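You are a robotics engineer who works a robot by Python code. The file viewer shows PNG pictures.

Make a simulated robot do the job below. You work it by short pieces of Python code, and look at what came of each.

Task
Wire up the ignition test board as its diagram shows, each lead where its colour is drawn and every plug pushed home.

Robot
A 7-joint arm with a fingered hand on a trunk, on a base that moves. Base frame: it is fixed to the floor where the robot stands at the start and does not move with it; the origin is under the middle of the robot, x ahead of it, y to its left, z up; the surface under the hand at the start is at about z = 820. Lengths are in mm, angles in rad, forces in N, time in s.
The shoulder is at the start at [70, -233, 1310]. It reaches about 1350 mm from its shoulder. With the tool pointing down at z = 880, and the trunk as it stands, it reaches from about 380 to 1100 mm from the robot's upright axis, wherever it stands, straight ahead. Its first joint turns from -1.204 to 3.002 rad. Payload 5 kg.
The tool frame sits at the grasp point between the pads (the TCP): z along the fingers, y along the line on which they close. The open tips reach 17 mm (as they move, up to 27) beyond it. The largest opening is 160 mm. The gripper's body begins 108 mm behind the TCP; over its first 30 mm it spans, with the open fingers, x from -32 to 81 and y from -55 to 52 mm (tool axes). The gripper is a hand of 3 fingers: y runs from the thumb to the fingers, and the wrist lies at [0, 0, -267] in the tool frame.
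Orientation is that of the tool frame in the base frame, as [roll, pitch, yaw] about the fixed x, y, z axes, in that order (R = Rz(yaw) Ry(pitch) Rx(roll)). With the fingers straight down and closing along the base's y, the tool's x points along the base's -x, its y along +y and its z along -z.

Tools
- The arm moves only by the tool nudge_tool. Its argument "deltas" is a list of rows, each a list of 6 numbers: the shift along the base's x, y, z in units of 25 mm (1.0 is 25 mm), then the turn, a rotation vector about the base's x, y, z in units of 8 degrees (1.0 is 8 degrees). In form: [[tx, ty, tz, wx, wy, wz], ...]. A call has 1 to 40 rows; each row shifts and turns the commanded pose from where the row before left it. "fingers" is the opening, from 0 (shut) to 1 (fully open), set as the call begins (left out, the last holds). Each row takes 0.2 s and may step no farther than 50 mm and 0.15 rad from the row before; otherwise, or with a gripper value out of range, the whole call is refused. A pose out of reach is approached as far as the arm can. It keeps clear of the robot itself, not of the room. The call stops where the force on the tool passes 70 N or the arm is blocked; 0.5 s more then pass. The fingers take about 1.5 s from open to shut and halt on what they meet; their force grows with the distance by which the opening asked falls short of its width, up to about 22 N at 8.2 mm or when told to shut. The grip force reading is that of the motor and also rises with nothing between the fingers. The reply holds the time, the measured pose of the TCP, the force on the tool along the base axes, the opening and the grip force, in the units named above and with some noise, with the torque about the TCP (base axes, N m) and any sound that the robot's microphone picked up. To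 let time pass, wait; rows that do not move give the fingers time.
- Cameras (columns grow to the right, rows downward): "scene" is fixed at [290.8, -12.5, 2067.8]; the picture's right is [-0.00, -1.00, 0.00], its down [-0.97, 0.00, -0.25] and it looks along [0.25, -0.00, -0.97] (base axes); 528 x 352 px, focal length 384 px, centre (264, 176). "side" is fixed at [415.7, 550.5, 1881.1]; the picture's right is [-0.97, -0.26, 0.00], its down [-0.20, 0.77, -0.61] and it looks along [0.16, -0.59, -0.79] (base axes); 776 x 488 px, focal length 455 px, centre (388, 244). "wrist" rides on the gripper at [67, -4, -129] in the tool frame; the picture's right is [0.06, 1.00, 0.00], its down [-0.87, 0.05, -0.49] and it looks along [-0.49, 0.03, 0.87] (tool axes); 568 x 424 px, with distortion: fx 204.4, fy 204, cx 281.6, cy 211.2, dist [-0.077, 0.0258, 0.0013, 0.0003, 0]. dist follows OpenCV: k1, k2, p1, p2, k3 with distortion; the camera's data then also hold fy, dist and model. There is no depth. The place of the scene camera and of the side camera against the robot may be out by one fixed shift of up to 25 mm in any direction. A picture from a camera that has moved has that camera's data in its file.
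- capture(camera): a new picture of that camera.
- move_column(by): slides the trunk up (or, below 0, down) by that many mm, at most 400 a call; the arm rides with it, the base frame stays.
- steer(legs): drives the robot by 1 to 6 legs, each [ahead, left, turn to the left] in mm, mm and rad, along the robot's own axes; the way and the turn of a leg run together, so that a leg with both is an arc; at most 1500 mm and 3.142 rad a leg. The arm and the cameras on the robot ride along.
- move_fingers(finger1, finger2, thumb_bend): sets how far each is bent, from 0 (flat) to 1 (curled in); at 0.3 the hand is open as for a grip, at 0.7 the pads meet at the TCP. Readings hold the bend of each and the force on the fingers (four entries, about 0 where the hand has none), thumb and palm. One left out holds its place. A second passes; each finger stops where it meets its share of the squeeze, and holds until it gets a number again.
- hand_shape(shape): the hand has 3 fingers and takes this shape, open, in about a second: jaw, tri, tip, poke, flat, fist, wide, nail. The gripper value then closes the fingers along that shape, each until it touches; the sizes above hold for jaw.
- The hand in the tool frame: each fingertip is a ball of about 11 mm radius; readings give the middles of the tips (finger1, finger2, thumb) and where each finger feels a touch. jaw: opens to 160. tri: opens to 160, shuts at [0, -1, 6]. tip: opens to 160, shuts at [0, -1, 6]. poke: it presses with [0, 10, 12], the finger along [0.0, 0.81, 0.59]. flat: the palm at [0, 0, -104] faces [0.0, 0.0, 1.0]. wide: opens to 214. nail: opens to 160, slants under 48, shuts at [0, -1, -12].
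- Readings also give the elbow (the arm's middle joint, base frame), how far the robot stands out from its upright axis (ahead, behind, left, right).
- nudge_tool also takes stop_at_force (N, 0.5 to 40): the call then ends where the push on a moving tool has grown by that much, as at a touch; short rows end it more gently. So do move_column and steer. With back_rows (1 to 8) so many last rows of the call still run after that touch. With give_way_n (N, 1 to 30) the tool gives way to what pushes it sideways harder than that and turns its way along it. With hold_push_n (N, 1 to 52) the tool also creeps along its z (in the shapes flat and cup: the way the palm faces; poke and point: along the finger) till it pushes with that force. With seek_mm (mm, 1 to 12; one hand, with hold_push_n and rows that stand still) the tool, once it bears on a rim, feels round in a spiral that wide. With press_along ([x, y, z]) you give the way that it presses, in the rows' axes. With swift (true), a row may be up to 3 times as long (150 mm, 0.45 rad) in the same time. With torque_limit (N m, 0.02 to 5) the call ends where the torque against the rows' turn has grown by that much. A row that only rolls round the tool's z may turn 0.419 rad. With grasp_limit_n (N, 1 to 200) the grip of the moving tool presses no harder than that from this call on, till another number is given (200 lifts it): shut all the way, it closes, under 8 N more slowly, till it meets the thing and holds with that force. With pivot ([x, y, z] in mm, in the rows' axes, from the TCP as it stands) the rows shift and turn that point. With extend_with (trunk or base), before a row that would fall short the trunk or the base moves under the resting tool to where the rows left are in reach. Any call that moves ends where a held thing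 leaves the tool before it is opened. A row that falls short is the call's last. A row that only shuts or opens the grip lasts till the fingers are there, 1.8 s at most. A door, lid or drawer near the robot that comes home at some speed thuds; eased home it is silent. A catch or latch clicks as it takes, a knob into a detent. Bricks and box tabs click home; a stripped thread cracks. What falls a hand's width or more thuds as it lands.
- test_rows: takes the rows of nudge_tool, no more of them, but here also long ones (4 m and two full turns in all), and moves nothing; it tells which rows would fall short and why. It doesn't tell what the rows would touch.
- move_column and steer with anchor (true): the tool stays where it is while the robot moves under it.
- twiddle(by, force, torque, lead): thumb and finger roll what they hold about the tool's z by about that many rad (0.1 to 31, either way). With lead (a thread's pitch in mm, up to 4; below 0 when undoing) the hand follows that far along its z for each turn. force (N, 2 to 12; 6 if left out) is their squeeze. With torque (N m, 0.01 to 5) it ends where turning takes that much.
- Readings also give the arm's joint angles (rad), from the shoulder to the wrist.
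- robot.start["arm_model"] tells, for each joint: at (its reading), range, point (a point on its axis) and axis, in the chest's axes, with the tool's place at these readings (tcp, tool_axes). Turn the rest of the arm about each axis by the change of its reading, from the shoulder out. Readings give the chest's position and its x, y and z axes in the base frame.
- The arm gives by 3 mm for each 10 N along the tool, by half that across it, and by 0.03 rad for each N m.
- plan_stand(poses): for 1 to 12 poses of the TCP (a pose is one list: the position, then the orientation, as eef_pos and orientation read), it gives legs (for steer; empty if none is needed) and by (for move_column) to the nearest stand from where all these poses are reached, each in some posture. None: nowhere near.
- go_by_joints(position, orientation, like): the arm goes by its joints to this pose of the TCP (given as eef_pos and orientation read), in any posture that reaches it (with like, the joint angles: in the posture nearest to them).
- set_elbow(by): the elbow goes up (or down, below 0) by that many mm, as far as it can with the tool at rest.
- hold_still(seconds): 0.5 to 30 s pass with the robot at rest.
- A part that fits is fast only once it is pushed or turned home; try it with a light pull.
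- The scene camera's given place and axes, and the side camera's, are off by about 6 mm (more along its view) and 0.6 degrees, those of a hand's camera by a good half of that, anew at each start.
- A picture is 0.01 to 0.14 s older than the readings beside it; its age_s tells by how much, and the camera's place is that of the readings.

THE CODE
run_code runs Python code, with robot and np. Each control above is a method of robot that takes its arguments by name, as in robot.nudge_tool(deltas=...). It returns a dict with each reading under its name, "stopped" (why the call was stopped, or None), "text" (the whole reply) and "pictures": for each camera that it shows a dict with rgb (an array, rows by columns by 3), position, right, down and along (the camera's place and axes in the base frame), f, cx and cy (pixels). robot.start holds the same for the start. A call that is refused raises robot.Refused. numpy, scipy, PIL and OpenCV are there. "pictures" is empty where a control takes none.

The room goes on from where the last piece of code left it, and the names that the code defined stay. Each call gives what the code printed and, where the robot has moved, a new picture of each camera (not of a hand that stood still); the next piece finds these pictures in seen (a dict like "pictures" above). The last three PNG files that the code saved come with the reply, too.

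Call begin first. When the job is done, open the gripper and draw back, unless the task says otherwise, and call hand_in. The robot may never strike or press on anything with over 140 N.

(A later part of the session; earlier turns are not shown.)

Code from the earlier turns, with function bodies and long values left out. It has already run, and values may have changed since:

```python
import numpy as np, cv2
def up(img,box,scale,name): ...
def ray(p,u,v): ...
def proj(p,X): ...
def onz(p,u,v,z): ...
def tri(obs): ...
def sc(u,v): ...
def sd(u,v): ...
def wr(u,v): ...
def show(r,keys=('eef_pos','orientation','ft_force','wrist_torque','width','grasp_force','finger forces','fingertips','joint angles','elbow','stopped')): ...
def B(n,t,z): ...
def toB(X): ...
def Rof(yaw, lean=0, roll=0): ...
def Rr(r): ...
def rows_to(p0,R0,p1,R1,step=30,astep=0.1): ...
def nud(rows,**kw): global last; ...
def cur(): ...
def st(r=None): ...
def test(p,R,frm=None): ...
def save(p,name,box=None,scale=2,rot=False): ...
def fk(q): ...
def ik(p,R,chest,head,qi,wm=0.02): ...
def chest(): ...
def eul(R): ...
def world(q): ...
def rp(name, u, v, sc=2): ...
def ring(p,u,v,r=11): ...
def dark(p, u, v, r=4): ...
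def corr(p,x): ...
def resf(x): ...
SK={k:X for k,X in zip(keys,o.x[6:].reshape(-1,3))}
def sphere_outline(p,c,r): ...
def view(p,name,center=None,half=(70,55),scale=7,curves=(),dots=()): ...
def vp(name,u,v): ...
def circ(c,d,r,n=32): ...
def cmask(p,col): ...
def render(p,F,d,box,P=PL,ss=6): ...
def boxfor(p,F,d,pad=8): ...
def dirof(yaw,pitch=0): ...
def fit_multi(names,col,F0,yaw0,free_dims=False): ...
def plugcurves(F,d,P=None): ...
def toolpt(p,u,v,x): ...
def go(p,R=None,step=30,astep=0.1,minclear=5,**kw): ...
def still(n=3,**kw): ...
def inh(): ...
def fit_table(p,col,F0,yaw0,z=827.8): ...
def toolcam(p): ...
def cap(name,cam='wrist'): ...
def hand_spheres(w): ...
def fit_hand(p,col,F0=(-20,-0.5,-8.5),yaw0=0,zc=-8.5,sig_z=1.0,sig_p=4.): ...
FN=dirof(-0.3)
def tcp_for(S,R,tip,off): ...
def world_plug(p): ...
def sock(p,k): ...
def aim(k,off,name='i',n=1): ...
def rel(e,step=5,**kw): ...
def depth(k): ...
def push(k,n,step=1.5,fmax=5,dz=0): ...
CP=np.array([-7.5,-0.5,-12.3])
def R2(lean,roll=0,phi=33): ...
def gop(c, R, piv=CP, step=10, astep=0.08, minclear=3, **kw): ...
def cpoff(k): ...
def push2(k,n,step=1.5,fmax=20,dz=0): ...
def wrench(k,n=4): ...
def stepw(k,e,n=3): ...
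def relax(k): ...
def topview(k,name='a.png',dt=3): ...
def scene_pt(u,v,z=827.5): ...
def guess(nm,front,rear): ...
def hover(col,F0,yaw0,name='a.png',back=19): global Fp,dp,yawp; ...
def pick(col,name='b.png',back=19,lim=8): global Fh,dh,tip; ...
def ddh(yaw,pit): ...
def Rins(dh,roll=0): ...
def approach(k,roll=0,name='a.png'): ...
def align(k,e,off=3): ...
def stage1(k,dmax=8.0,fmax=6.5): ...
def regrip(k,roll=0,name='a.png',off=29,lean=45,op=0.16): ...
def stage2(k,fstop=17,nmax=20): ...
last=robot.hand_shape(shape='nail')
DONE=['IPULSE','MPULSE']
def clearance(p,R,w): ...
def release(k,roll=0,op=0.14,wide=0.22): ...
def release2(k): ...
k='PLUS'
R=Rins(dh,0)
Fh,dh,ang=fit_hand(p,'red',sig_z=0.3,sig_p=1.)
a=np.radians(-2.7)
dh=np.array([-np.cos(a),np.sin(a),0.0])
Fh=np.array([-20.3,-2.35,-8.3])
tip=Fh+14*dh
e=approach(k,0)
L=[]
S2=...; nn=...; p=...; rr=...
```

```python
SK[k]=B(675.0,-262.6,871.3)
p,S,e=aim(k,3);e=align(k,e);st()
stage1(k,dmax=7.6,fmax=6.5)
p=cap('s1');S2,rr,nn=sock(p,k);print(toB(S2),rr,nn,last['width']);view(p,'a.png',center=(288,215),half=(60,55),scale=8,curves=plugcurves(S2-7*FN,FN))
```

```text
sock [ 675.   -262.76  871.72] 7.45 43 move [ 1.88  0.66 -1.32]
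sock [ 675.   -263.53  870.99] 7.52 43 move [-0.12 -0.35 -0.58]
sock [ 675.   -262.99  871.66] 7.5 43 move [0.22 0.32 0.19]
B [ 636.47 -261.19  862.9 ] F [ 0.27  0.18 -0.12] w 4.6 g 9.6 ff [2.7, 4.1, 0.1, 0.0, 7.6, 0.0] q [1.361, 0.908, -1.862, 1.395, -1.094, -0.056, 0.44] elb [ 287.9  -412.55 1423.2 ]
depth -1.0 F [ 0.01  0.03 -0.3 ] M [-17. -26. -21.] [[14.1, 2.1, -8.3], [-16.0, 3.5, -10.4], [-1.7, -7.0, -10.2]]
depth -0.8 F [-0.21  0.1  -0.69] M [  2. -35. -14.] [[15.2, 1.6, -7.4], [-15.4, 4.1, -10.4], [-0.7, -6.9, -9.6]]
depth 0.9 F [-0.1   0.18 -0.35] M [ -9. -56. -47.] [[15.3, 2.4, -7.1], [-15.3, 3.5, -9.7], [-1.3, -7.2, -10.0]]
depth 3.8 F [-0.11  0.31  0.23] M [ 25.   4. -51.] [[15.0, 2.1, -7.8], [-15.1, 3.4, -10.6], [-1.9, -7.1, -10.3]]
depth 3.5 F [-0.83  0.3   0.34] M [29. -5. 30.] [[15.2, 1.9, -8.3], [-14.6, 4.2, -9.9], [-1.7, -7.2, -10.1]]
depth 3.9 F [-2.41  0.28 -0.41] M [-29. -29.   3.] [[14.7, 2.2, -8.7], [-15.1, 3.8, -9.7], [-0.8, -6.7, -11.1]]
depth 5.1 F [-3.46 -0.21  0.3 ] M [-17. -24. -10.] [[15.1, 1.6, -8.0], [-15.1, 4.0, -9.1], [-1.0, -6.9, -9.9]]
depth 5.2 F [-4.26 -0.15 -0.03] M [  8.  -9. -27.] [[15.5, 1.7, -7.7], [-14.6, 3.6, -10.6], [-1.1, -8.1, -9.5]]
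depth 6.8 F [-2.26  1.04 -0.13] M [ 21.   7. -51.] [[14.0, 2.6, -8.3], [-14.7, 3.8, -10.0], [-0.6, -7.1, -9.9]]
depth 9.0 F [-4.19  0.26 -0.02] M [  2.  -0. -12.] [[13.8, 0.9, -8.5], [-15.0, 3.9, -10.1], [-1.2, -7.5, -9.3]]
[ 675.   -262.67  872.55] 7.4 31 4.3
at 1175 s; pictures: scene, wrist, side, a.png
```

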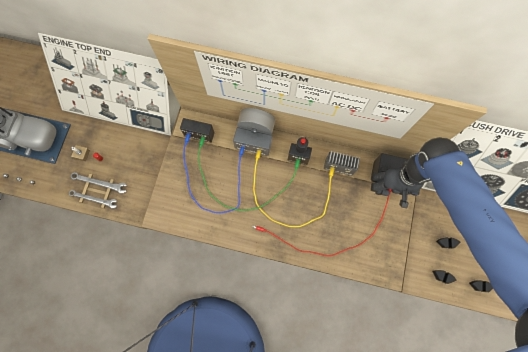

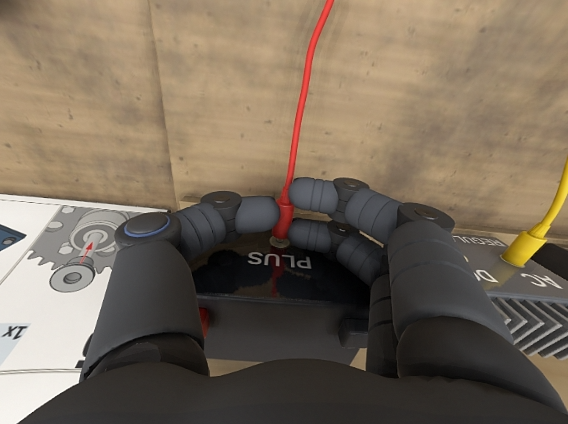

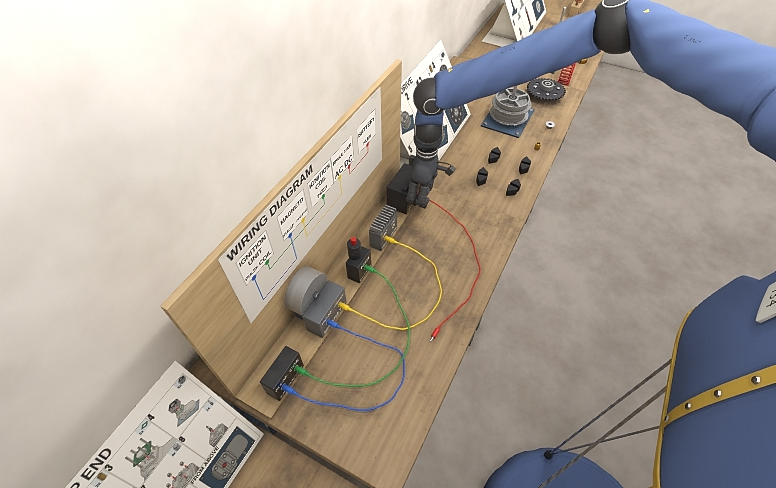

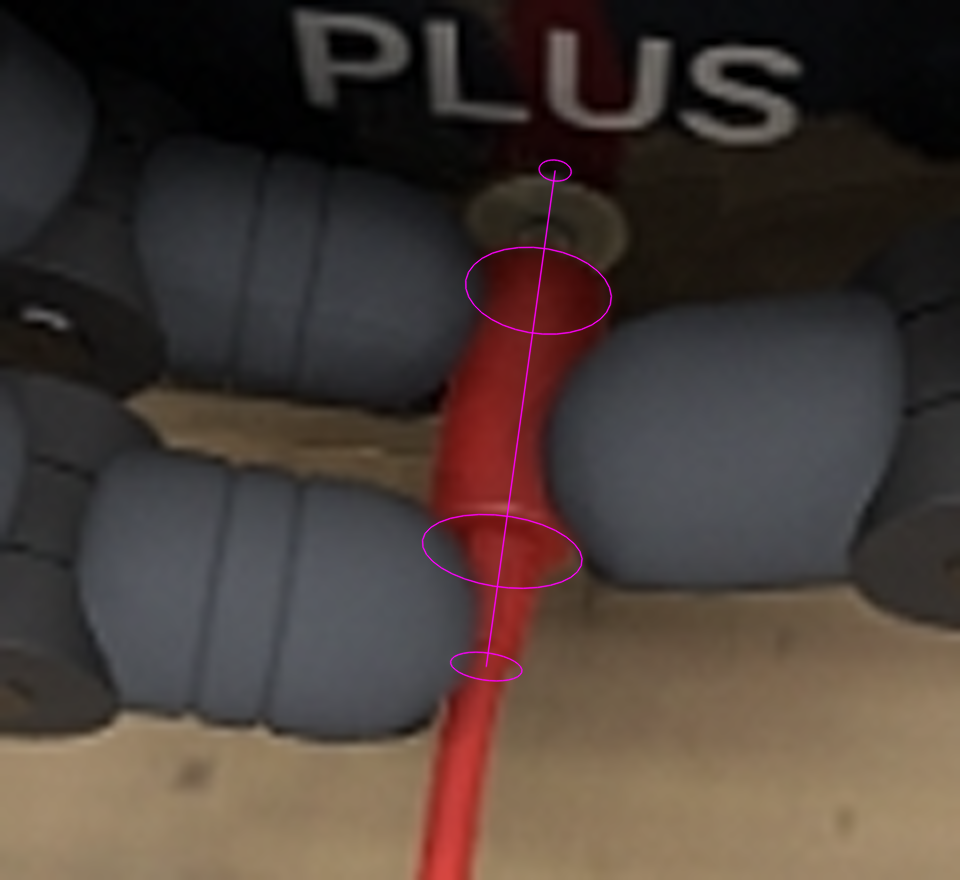

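```python
e=regrip(k,0,off=30.5,op=0.155,lean=45);print(toB(e),cpoff(k))
```

```text
B [ 649.2  -261.07  861.6 ] F [-0.42 -0.08  0.11] w 27.3 g 0.2 ff [0.0, 0.1, 0.0, 0.0, 0.1, 0.0] q [1.381, 0.89, -1.887, 1.37, -1.089, -0.035, 0.44] elb [ 294.56 -405.27 1426.9 ]
sock [ 0.    0.07 -0.68] 7.58 22 cp [-30.51   0.47  -1.11]
B [ 648.6  -264.92  857.1 ] F [-0.49  0.1   0.08] w 24.2 g 0.0 ff [0.0, 0.0, 0.0, 0.0, 0.0, 0.0] q [1.21, 1.159, -2.018, 1.747, -0.016, -0.553, -0.346] elb [ 156.36 -493.2  1406.6 ]
[ 0.01 -0.31  1.11] [-30.23   1.04  -0.72]
at 1183 s; pictures: scene, wrist, side, a.png
```

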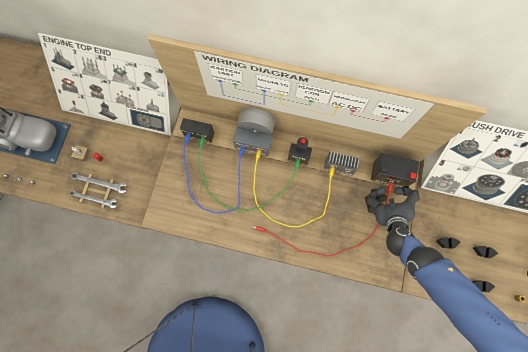

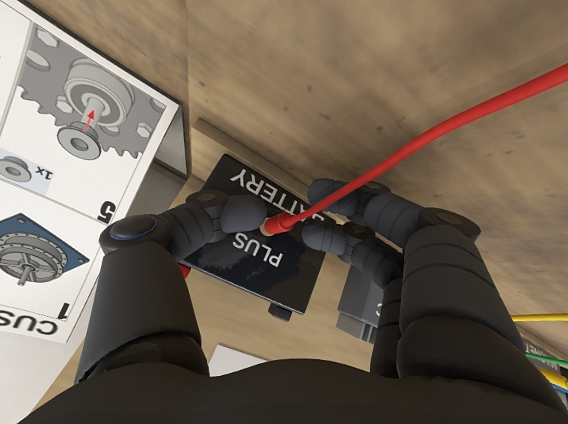

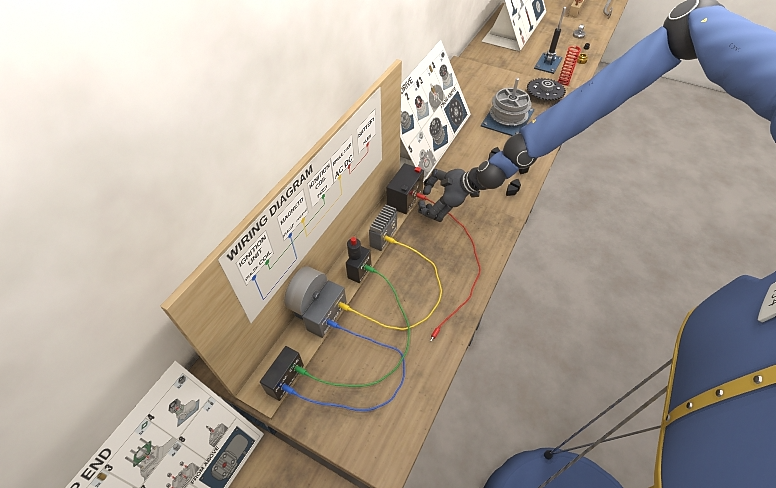

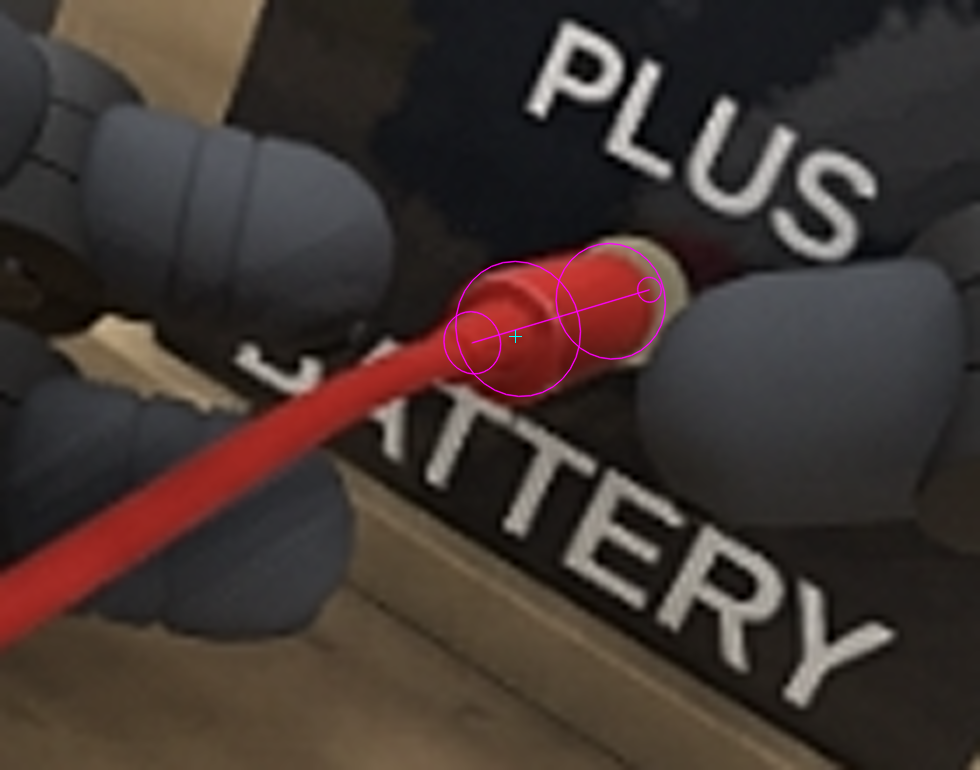

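```python
stage2(k,nmax=22)
p=cap('s5');view(p,'a.png',center=(288,215),half=(70,55),scale=7,curves=plugcurves(SK[k],FN))
```

```text
{'width': 0.4, 'grasp_force': 14.9, 'finger forces': [0.1, 10.8, 0.1, 0.0, 12.4, 0.2], 'fingertips': [[14.4, 2.4, -15.2], [-15.5, 12.2, -10.9], [-0.4, -12.7, -12.6]], 'touch': [None, [-10.7, 6.4, -10.9], [-5.1, -4.5, -8.6]], 'ft_force': [0.6, -1.0, 1.0]}
cp [-30.12   0.72  -0.7 ] F [ 0.43 -1.1   0.48] M [-12.  30.  19.] ff [0.1, 12.8] 15.3 []
cp [-30.15   0.82  -0.7 ] F [ 0.62 -0.95  0.72] M [-3. 47. 25.] ff [0.0, 12.6] 15.5 []
cp [-30.2   0.5  -0.6] F [ 0.96 -0.59  0.18] M [-5. 39. 56.] ff [0.0, 13.1] 15.4 []
cp [-30.55  -0.18  -0.61] F [-1.7  -0.81  0.29] M [12. 39. 14.] ff [0.1, 13.9] 17.0 []
cp [-31.01  -0.    -0.91] F [-4.66  0.43 -0.02] M [ 7. 20. -9.] ff [0.1, 14.7] 17.0 []
cp [-30.67   0.29  -1.01] F [-6.69 -0.58  0.11] M [-4. 81. 18.] ff [0.0, 14.8] 18.0 []
cp [-29.65  -0.08  -2.51] F [-9.47  0.13 -0.19] M [-4. 46.  9.] ff [0.0, 15.1] 18.0 []
cp [-29.27  -0.39  -2.61] F [-9.69  0.53  0.18] M [ 5. 47. 14.] ff [0.0, 15.2] 17.5 []
cp [-28.05  -0.72  -0.41] F [-10.83  -0.89  -0.2 ] M [11. 53. 31.] ff [0.0, 15.6] 20.4 []
cp [-27.33  -0.74  -0.81] F [-11.32   0.32   0.19] M [-17.  85.  20.] ff [0.1, 15.7] 19.6 []
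cp [-25.58  -0.7   -0.92] F [-13.59  -0.7    0.28] M [-42.  56.  43.] ff [0.0, 16.0] 19.7 []
cp [-23.75  -1.4   -0.51] F [-12.86  -0.64  -0.07] M [-14.  74.  34.] ff [0.0, 16.0] 21.0 []
cp [-22.39  -1.48  -0.11] F [-10.1   -0.28  -0.49] M [-32.  42.  32.] ff [0.0, 15.8] 20.5 []
cp [-22.39  -1.48  -0.01] F [-10.08  -0.4    0.1 ] M [-33.  60.  30.] ff [0.0, 15.8] 20.5 []
cp [-22.15  -1.63  -0.01] F [-11.98  -0.15  -0.45] M [-2. 54. 24.] ff [0.0, 16.0] 20.7 []
cp [-21.93  -1.68  -0.11] F [-14.61  -0.65  -0.12] M [24. 65. 51.] ff [0.0, 16.3] 21.3 []
cp [-21.25  -2.55  -1.82] F [-16.4   -1.73   1.38] M [-16. 100.  56.] ff [0.1, 16.9] 21.9 []
cp [-20.88  -2.88  -1.72] F [-19.05  -1.44   0.71] M [-11.  72.  47.] ff [0.1, 17.3] 23.3 []
travel 9.318094943024406
at 1216 s; pictures: scene, wrist, side, a.png
```

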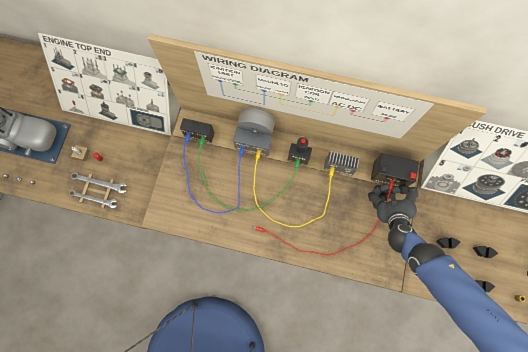

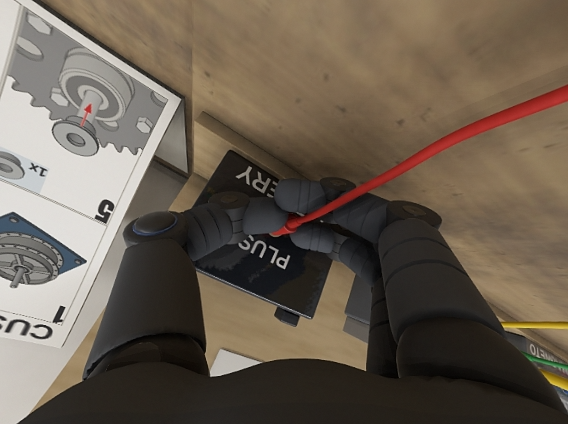

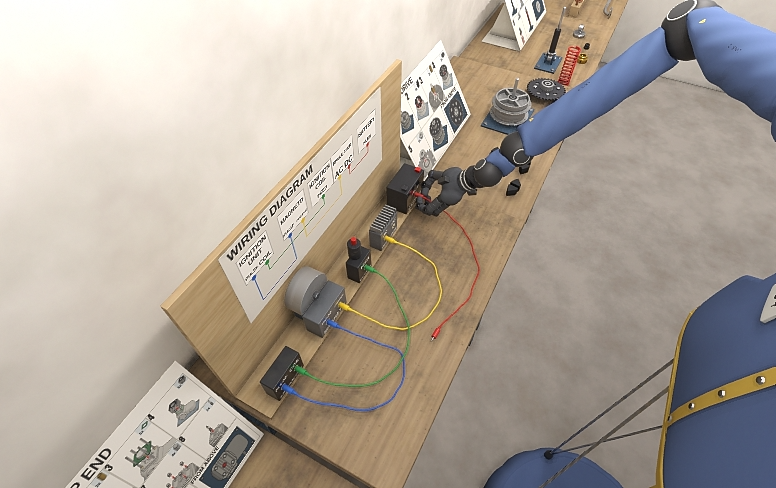

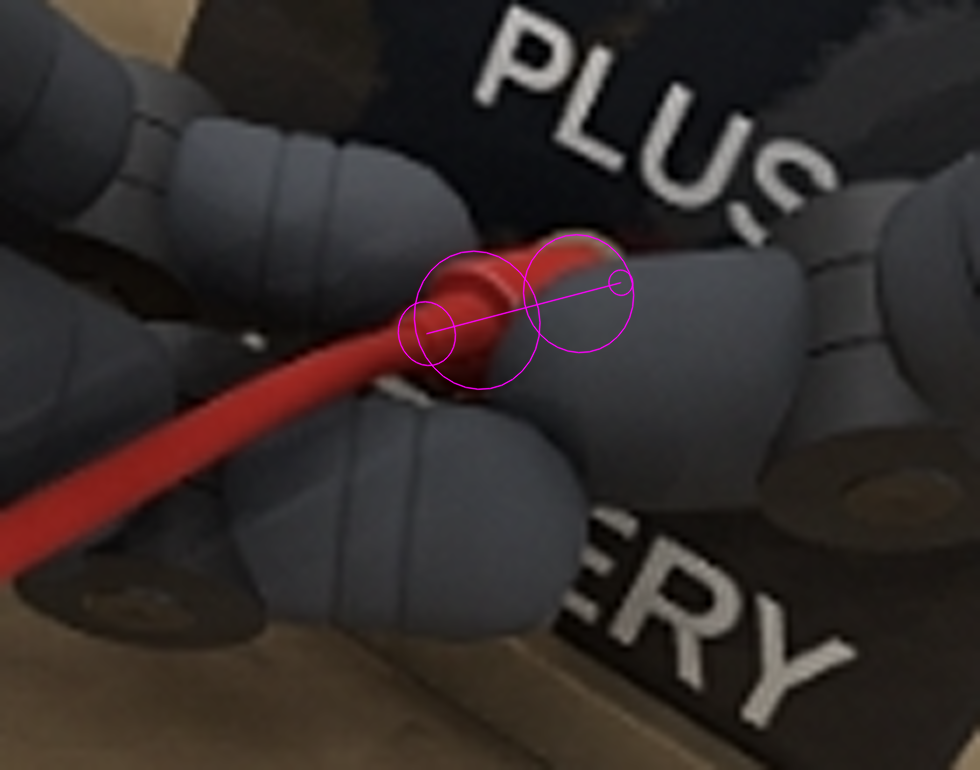

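```python
release2(k);DONE.append(k);topview(k)
```

```text
cp [-21.46  -2.91  -1.52] F [-10.88  -0.01   1.28] M [ -9. 108.  32.] ff [0.1, 16.0] 19.3 []
cp [-22.5   -2.85  -0.22] F [-3.85  0.46  0.73] M [-1. 38. -4.] ff [0.0, 14.5] 16.8 []
cp [-23.46  -1.44   1.08] F [-1.33  0.99  0.37] M [ 25.  49. -30.] ff [0.0, 14.4] 16.1 []
B [ 655.62 -267.54  858.7 ] F [-0.11  0.33  0.21] w 23.7 g 0.1 ff [0.1, 0.0, 0.1, 0.0, 0.1, 0.1] q [1.206, 1.154, -2.004, 1.731, -0.028, -0.543, -0.342] elb [ 159.07 -490.38 1403.4 ]
B [ 638.03 -267.19  856.7 ] F [-0.23  0.08 -0.11] w 36.2 g 0.0 ff [0.0, 0.0, 0.0, 0.1, 0.0, 0.1] q [1.192, 1.176, -2.004, 1.765, -0.009, -0.557, -0.361] elb [ 144.79 -497.26 1405.7 ]
B [ 630.97 -260.58  863.7 ] F [ 0.15  0.65 -0.3 ] w 36.2 g 0.1 ff [0.1, 0.0, 0.0, 0.1, 0.1, 0.0] q [1.351, 0.923, -1.847, 1.419, -1.094, -0.068, 0.49] elb [ 278.65 -414.7  1423.7 ]
B [ 626.4  -261.69  912.4 ] F [ 0.68 -0.25 -0.7 ] w 36.2 g 0.0 ff [0.1, 0.1, 0.1, 0.0, 0.1, 0.0] q [1.417, 0.96, -1.845, 1.485, -1.155, -0.061, 0.518] elb [ 265.56 -428.6  1446.1 ]
B [ 596.2  -257.73  894.5 ] F [-0.08 -0.06  0.16] w 36.2 g 0.1 ff [0.0, 0.1, 0.0, 0.1, 0.0, 0.1] q [1.609, 0.948, -2.169, 1.593, -1.0, -0.003, -2.414] elb [ 277.55 -427.94 1492.7 ]
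at 1242 s; pictures: scene, wrist, side, a.png
```

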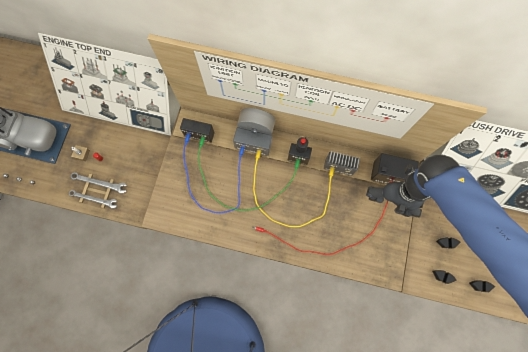

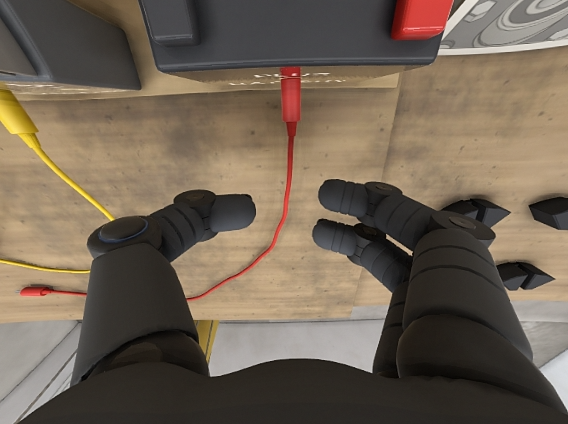

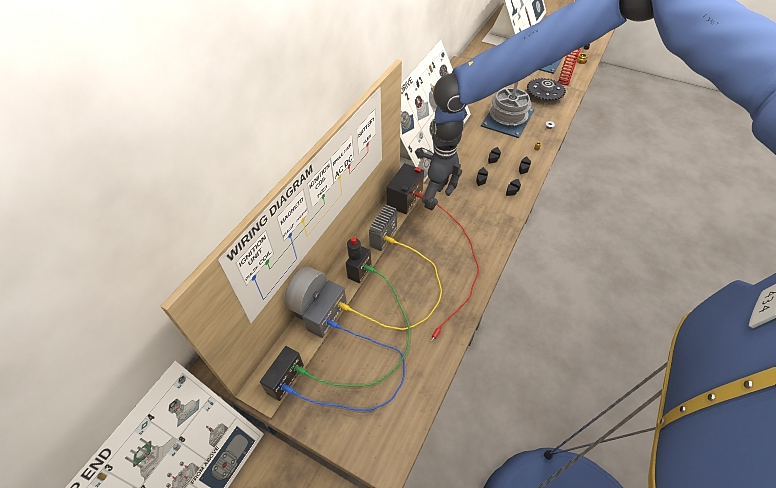

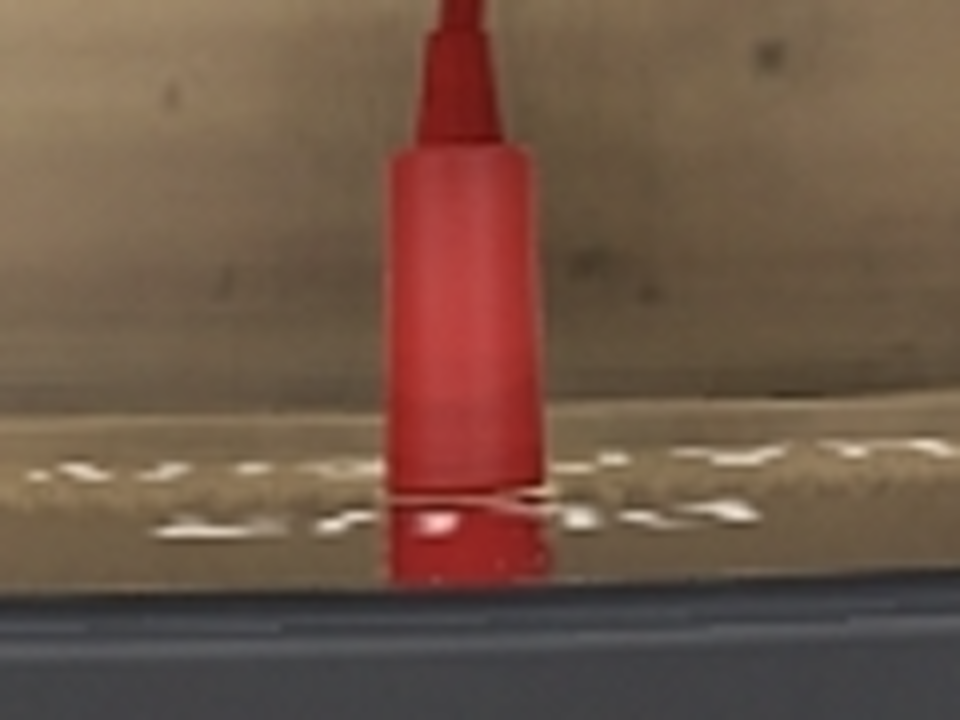

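```python
go(B(560,-258,980),Rof(175,0)); go(B(480,-80,980),Rof(120,0)); go(B(408,100,915),Rof(85),fingers=0.16);still(2)
p=cap('r1');save(p,'a.png',rot=True);st()
```

```text
B [404.88  99.83 913.9 ] F [-0.13 -0.21 -0.05] w 25.0 g 0.1 ff [0.1, 0.0, 0.0, 0.1, 0.0, 0.0] q [1.456, 0.623, -1.993, 2.114, -1.19, -0.328, -0.047] elb [ 396.99 -293.01 1437.5 ]
at 1248 s; pictures: scene, wrist, side, a.png
```

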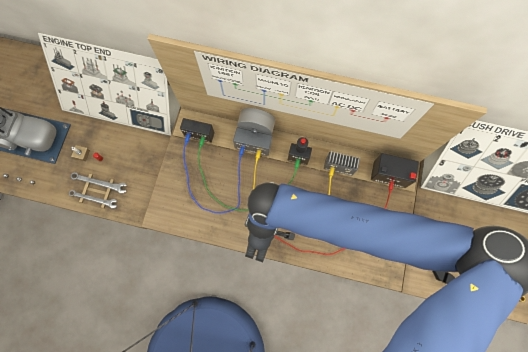

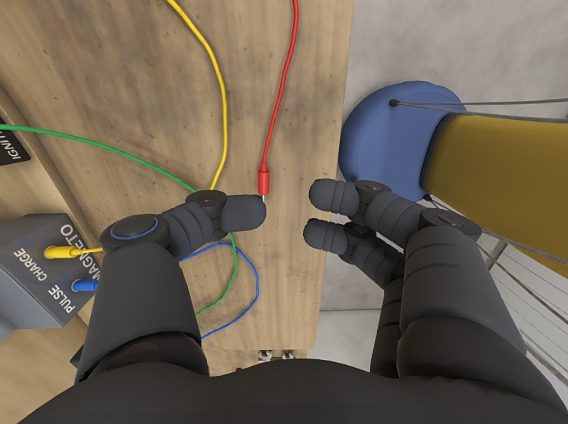

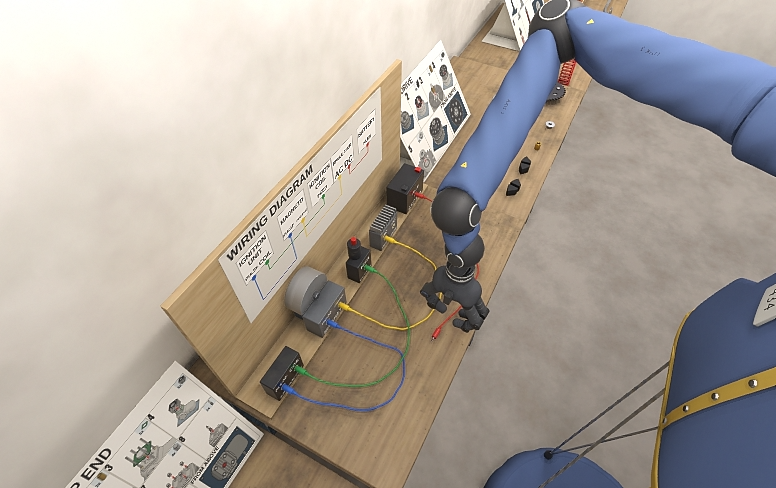

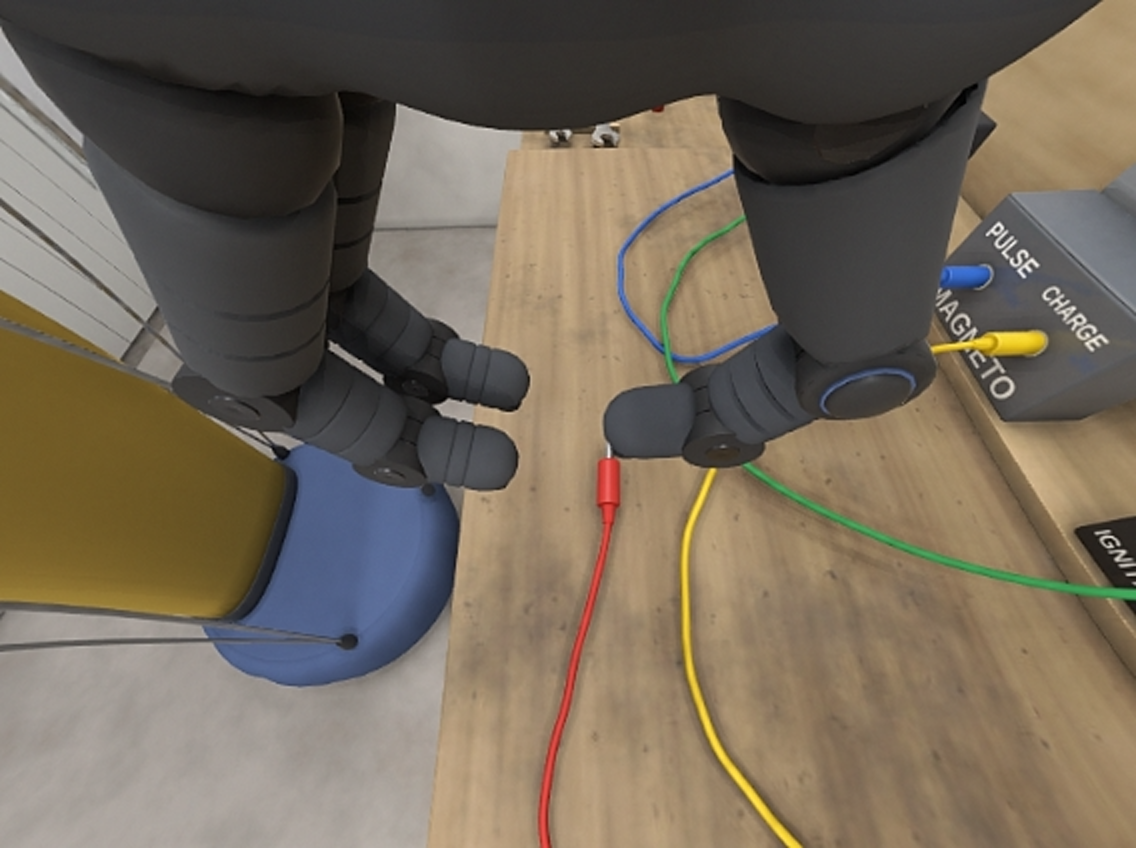

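```python
F0,y0=guess('r1',(609,460),(609,505));print(toB(F0),y0)
for uv in [(712,472),(692,520),(685,580),(745,465),(675,378)]: print(uv,toB(onz(*rp('r1',*uv),824)))
hover('red',F0,y0,back=19.5)
```

```text
[430.73 130.8  827.5 ] 86.41090849218071
(712, 472) [490.98 123.86 824.  ]
(692, 520) [474.63  95.65 824.  ]
(685, 580) [466.14  64.15 824.  ]
(745, 465) [511.68 127.78 824.  ]
(675, 378) [478.87 191.56 824.  ]
far [430.55 129.57 827.8 ] 84.73408171491823
near [430.07 130.12 827.8 ] 85.03814983263933
B [431.   109.18 846.3 ] F [0.25 0.52 0.21] w 25.0 g 0.0 ff [0.0, 0.1, 0.0, 0.0, 0.0, 0.0] q [1.361, 0.579, -2.009, 1.963, -1.115, -0.377, -0.148] elb [ 399.76 -272.27 1394.3 ]
at 1253 s; pictures: scene, wrist, side, a.png
```

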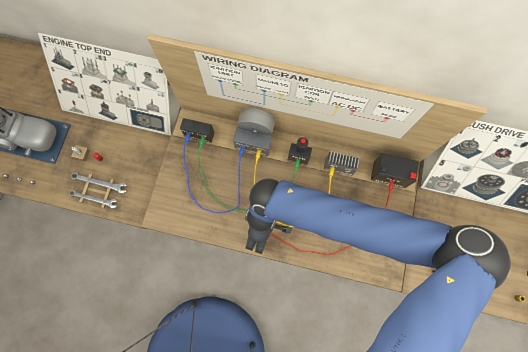

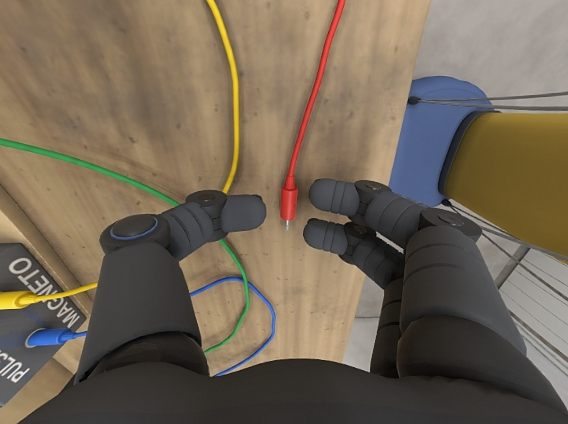

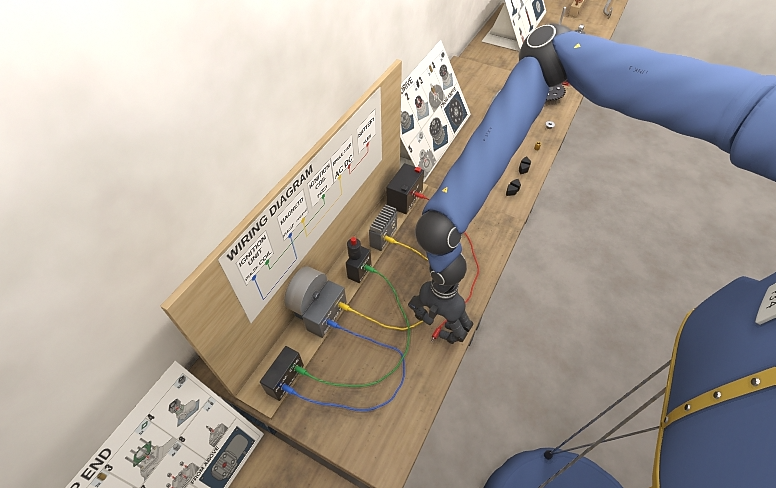

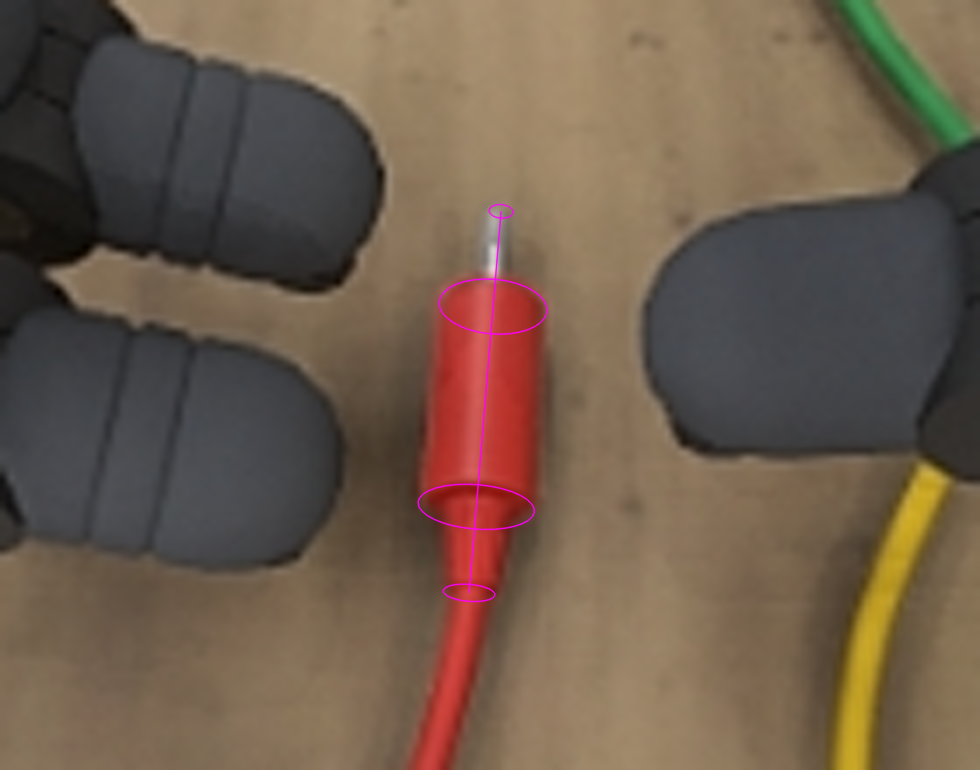

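```python
pick('red',lim=10,back=19.5)
```

```text
B [427.2  110.42 827.2 ] F [ 0.58 -0.27  0.  ] w 25.0 g 0.0 ff [0.1, 0.0, 0.1, 0.0, 0.0, 0.0] q [1.332, 0.579, -2.012, 1.941, -1.089, -0.389, -0.176] elb [ 397.27 -270.1  1377.6 ]
STOPPED: stopped in row 8: the force on the tool changed by as much as was asked; the commanded pose now lies on the row's line, as far along as the tool got
B [427.16 110.61 818.4 ] F [-0.22  0.05  1.3 ] w 25.6 g 0.1 ff [0.5, 0.3, 0.1, 0.0, 0.4, 0.0] q [1.321, 0.578, -2.014, 1.929, -1.08, -0.396, -0.187] elb [ 397.69 -268.86 1371.4 ]
{'width': 5.5, 'grasp_force': 6.8, 'finger forces': [2.3, 2.9, 0.1, 0.0, 6.8, 0.1], 'fingertips': [[15.8, 11.5, -12.2], [-15.0, 11.5, -12.2], [0.0, -16.1, -13.0]], 'touch': [[14.6, 3.8, -7.5], [-14.5, 4.0, -10.1], [-0.3, -8.4, -7.4]], 'ft_force': [0.5, 0.5, 2.6]}
{'width': 3.8, 'grasp_force': 9.7, 'finger forces': [3.1, 4.7, 0.1, 0.1, 8.1, 0.0], 'fingertips': [[14.8, 11.1, -12.0], [-15.2, 11.9, -10.3], [0.0, -16.1, -13.0]], 'touch': [[14.4, 2.8, -9.2], [-14.4, 3.1, -8.8], [-1.1, -6.3, -8.7]], 'ft_force': [-0.3, -0.6, -0.3]}
[-19.22  -2.28  -8.35] (np.float64(-4.6), np.float64(-0.3)) tip [-33.17  -3.4   -8.28]
at 1260 s; pictures: scene, wrist, side, b.png
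```

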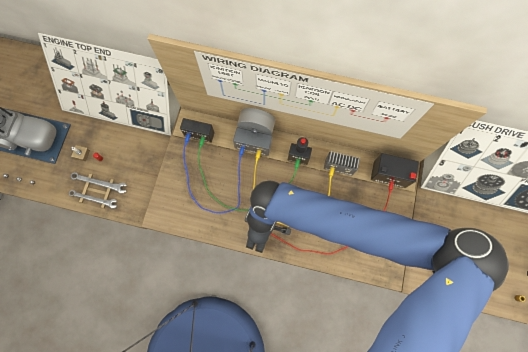

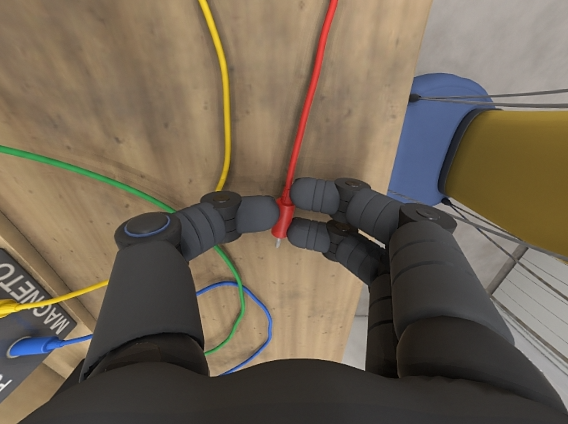

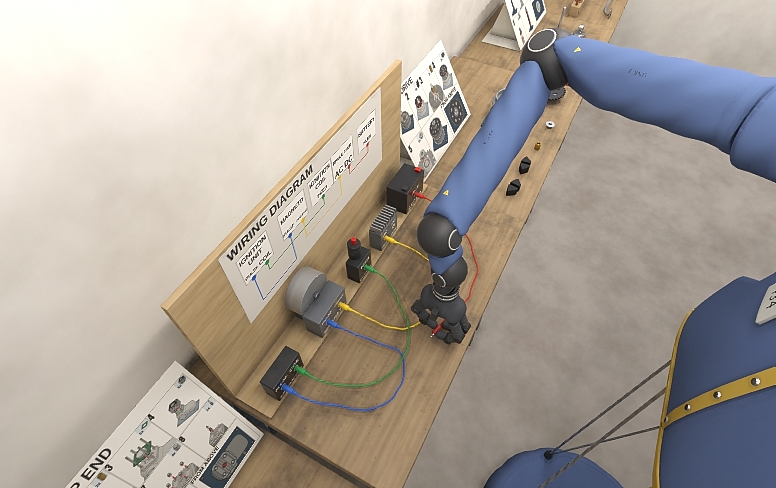

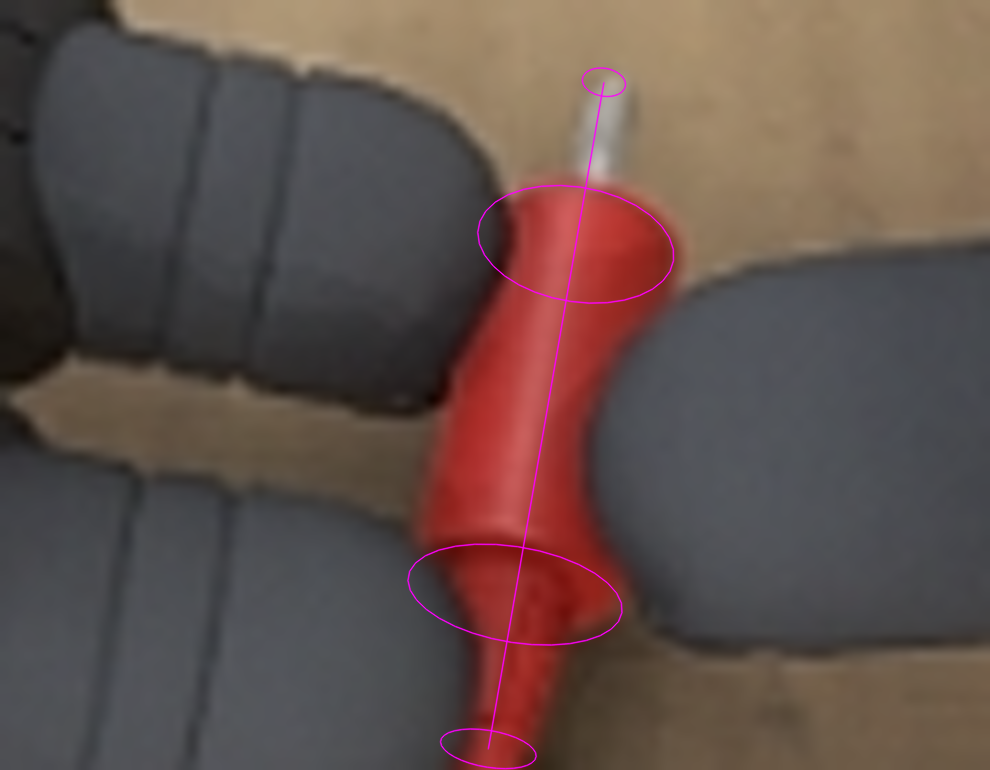

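```python
go(B(440,95,895),Rof(80),step=15,stop_at_force=5);st()
go(B(490,20,920),Rof(55),step=15,stop_at_force=5);st()
go(B(540,-70,915),Rof(25),step=15,stop_at_force=5);st()
go(B(575,-122,900),Rof(3,0,28),step=15,stop_at_force=5);st()
k='DC';SK[k]=B(675.5,-117.2,871.1)
R=Rins(dh,28); gop(SK[k]-30*FN,R,piv=tip,stop_at_force=5);still(3);inh()
p=cap('h3');Fh,dh,ang=fit_hand(p,'red',sig_z=0.3,sig_p=1.);tip=Fh+14*dh;print(Fh,ang,'tip',tip)
view(toolcam(p),'b.png',center=(288,220),half=(45,35),scale=11,curves=plugcurves(Fh,dh))
view(toolcam(p),'a.png',center=(288,220),half=(45,35),scale=11)
S2,rr,nn=sock(p,k);print(toB(S2),rr,nn)
```

```text
B [442.39  94.57 894.  ] F [-0.29  0.34 -0.6 ] w 4.1 g 10.3 ff [3.1, 4.7, 0.0, 0.1, 8.1, 0.0] q [1.419, 0.621, -1.969, 2.012, -1.18, -0.319, -0.052] elb [ 391.79 -291.5  1422.6 ]
B [487.88  22.39 921.6 ] F [ 1.02  0.87 -0.4 ] w 4.1 g 10.2 ff [3.1, 4.8, 0.1, 0.1, 8.1, 0.0] q [1.449, 0.744, -1.922, 1.958, -1.206, -0.244, 0.223] elb [ 355.79 -345.67 1443.3 ]
B [541.66 -71.55 915.6 ] F [-0.51 -0.43 -0.1 ] w 4.1 g 10.5 ff [3.0, 4.6, 0.0, 0.0, 7.9, 0.0] q [1.421, 0.853, -1.873, 1.822, -1.19, -0.204, 0.508] elb [ 315.46 -390.91 1442.7 ]
B [ 574.99 -123.43  898.8 ] F [0.51 0.02 0.2 ] w 3.8 g 10.2 ff [2.8, 4.5, 0.0, 0.0, 7.7, 0.0] q [1.285, 1.031, -1.752, 1.599, -0.916, 0.264, 0.49] elb [ 229.06 -453.66 1412.2 ]
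{'width': 3.8, 'grasp_force': 10.3, 'finger forces': [2.8, 4.5, 0.1, 0.1, 7.7, 0.0], 'fingertips': [[14.8, 11.1, -12.0], [-14.9, 11.6, -11.2], [0.0, -16.1, -13.0]], 'touch': [[15.2, 4.2, -8.3], [-13.8, 3.3, -8.5], [-1.1, -6.4, -8.7]], 'ft_force': [0.0, -0.3, -0.4]}
[-19.44  -2.31  -8.24] (np.float64(-4.6), np.float64(-0.4)) tip [-33.39  -3.44  -8.13]
[ 675.49 -118.61  871.  ] 7.52 48
at 1278 s; pictures: scene, wrist, side, b.png, a.png
```

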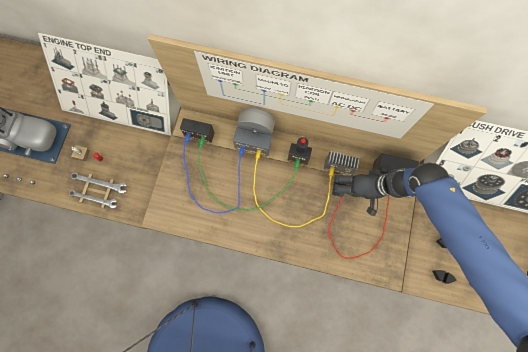

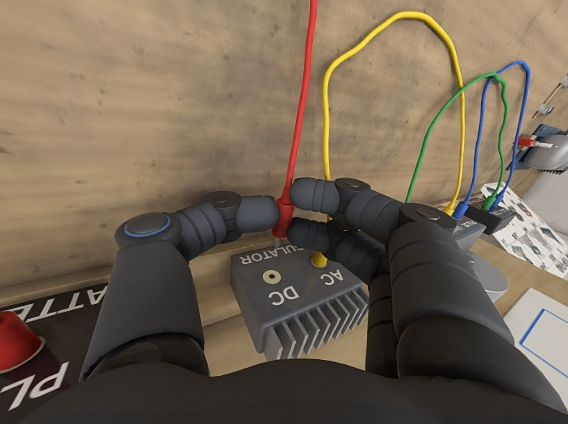

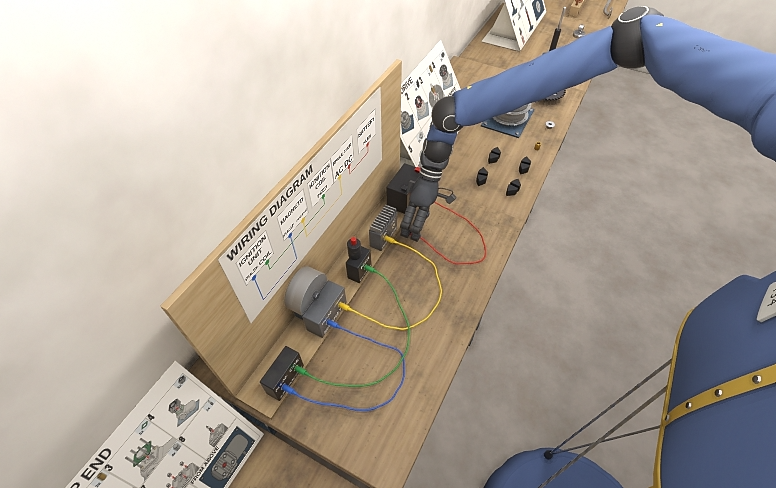

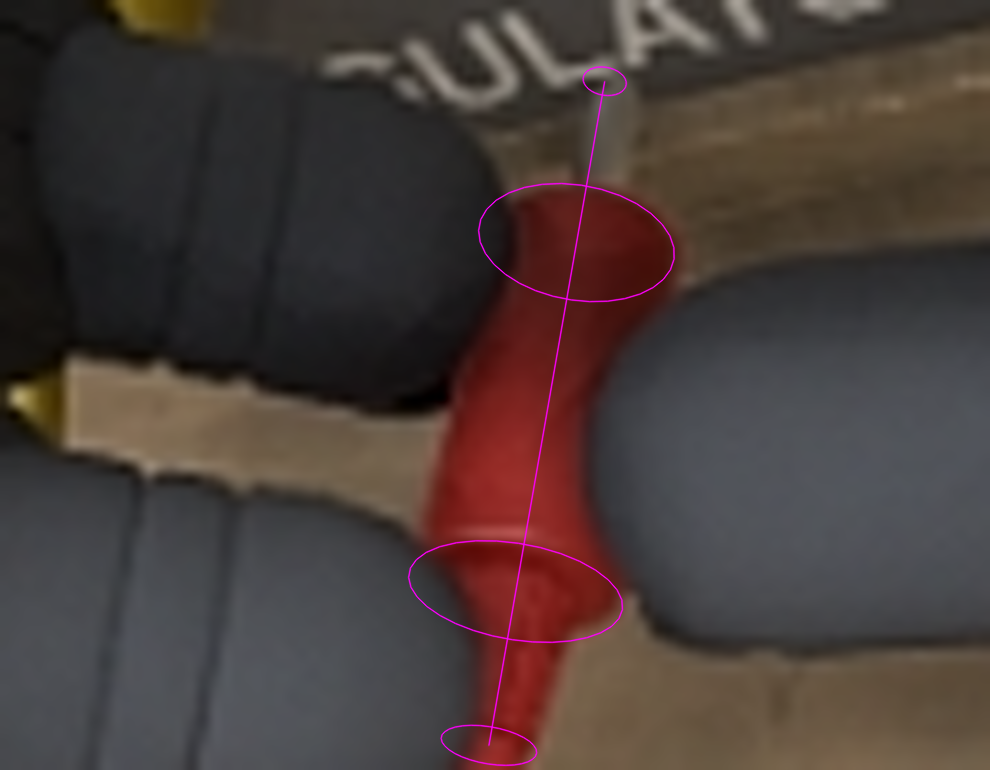

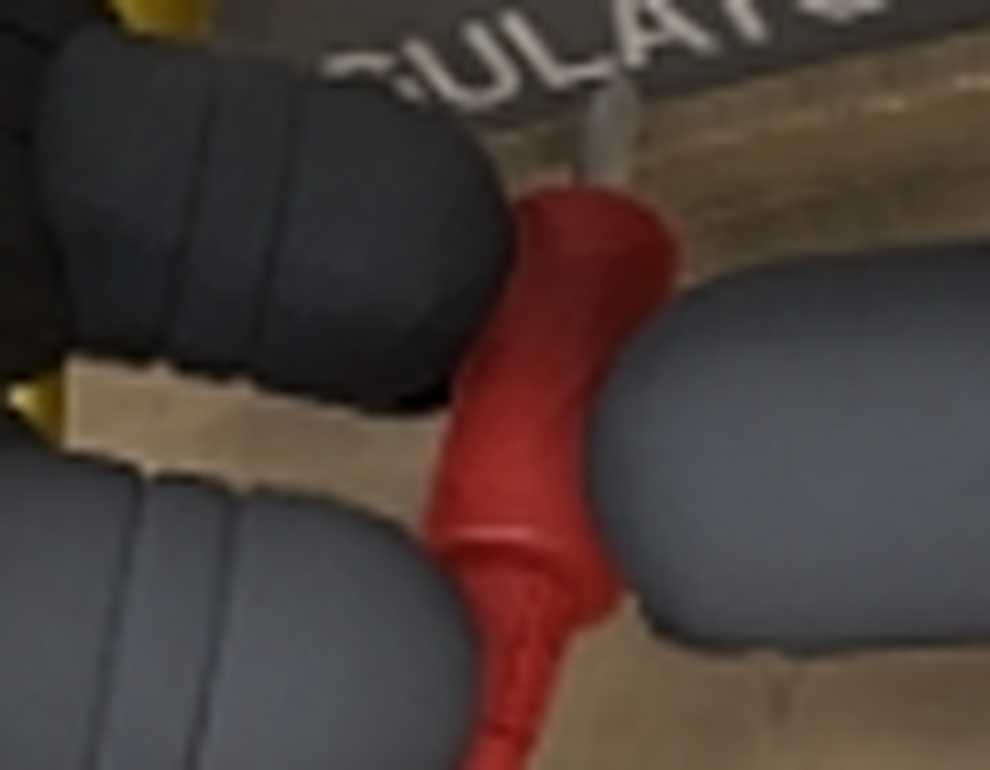

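```python
a=np.radians(-4.7);dh=np.array([-np.cos(a),np.sin(a),0.0]);Fh=np.array([-19.8,-3.1,-7.7]);tip=Fh+14*dh;print(tip)
view(toolcam(p),'b.png',center=(288,220),half=(45,35),scale=11,curves=plugcurves(Fh,dh))
S=SK[k]
for roll in (20,24,28,32):
    R=Rins(dh,roll)
    print('roll',roll,[ (d,w,clearance(S+d*FN-R@tip,R,w)) for d,w in ((-4,4),(4,4),(6,28),(-10,28))])
for lean,roll in ((42,45),(42,40),(45,35),(40,50)):
    R=R2(lean,roll,phi=30)
    print(lean,roll,[ (d,w,clearance(S-d*FN-R@CP,R,w)) for d,w in ((45,25),(30,25),(20,5),(22,23),(38,36))])
```

```text
[-33.75  -4.25  -7.7 ]
roll 20 [(-4, 4, (7.6, ('AC', 6))), (4, 4, (1.2, (5, 7))), (6, 28, (0.4, (5, 6))), (-10, 28, (6.1, ('AC', 21)))]
roll 24 [(-4, 4, (9.5, (5, 6))), (4, 4, (1.5, (5, 6))), (6, 28, (0.4, (5, 6))), (-10, 28, (8.9, ('AC', 21)))]
roll 28 [(-4, 4, (9.5, (5, 6))), (4, 4, (1.5, (5, 6))), (6, 28, (0.4, (5, 6))), (-10, 28, (11.7, ('AC', 21)))]
roll 32 [(-4, 4, (9.5, (5, 6))), (4, 4, (1.5, (5, 6))), (6, 28, (0.4, (5, 6))), (-10, 28, (14.5, (6, 15)))]
42 45 [(45, 25, (12.9, (7, 11))), (30, 25, (4.2, (7, 11))), (20, 5, (1.8, (5, 11))), (22, 23, (2.6, ('AC', 1))), (38, 36, (5.1, (7, 11)))]
42 40 [(45, 25, (12.3, ('AC', 21))), (30, 25, (6.6, ('AC', 6))), (20, 5, (2.6, (5, 11))), (22, 23, (2.2, ('AC', 1))), (38, 36, (8.2, ('AC', 21)))]
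45 35 [(45, 25, (9.3, ('AC', 21))), (30, 25, (1.8, ('AC', 6))), (20, 5, (2.8, ('AC', 1))), (22, 23, (0.3, ('AC', 6))), (38, 36, (4.3, ('AC', 21)))]
40 50 [(45, 25, (10.1, (7, 11))), (30, 25, (0.3, (7, 11))), (20, 5, (0.3, (5, 11))), (22, 23, (-0.1, (7, 11))), (38, 36, (1.4, (7, 11)))]
at 1278 s; pictures: b.png
```

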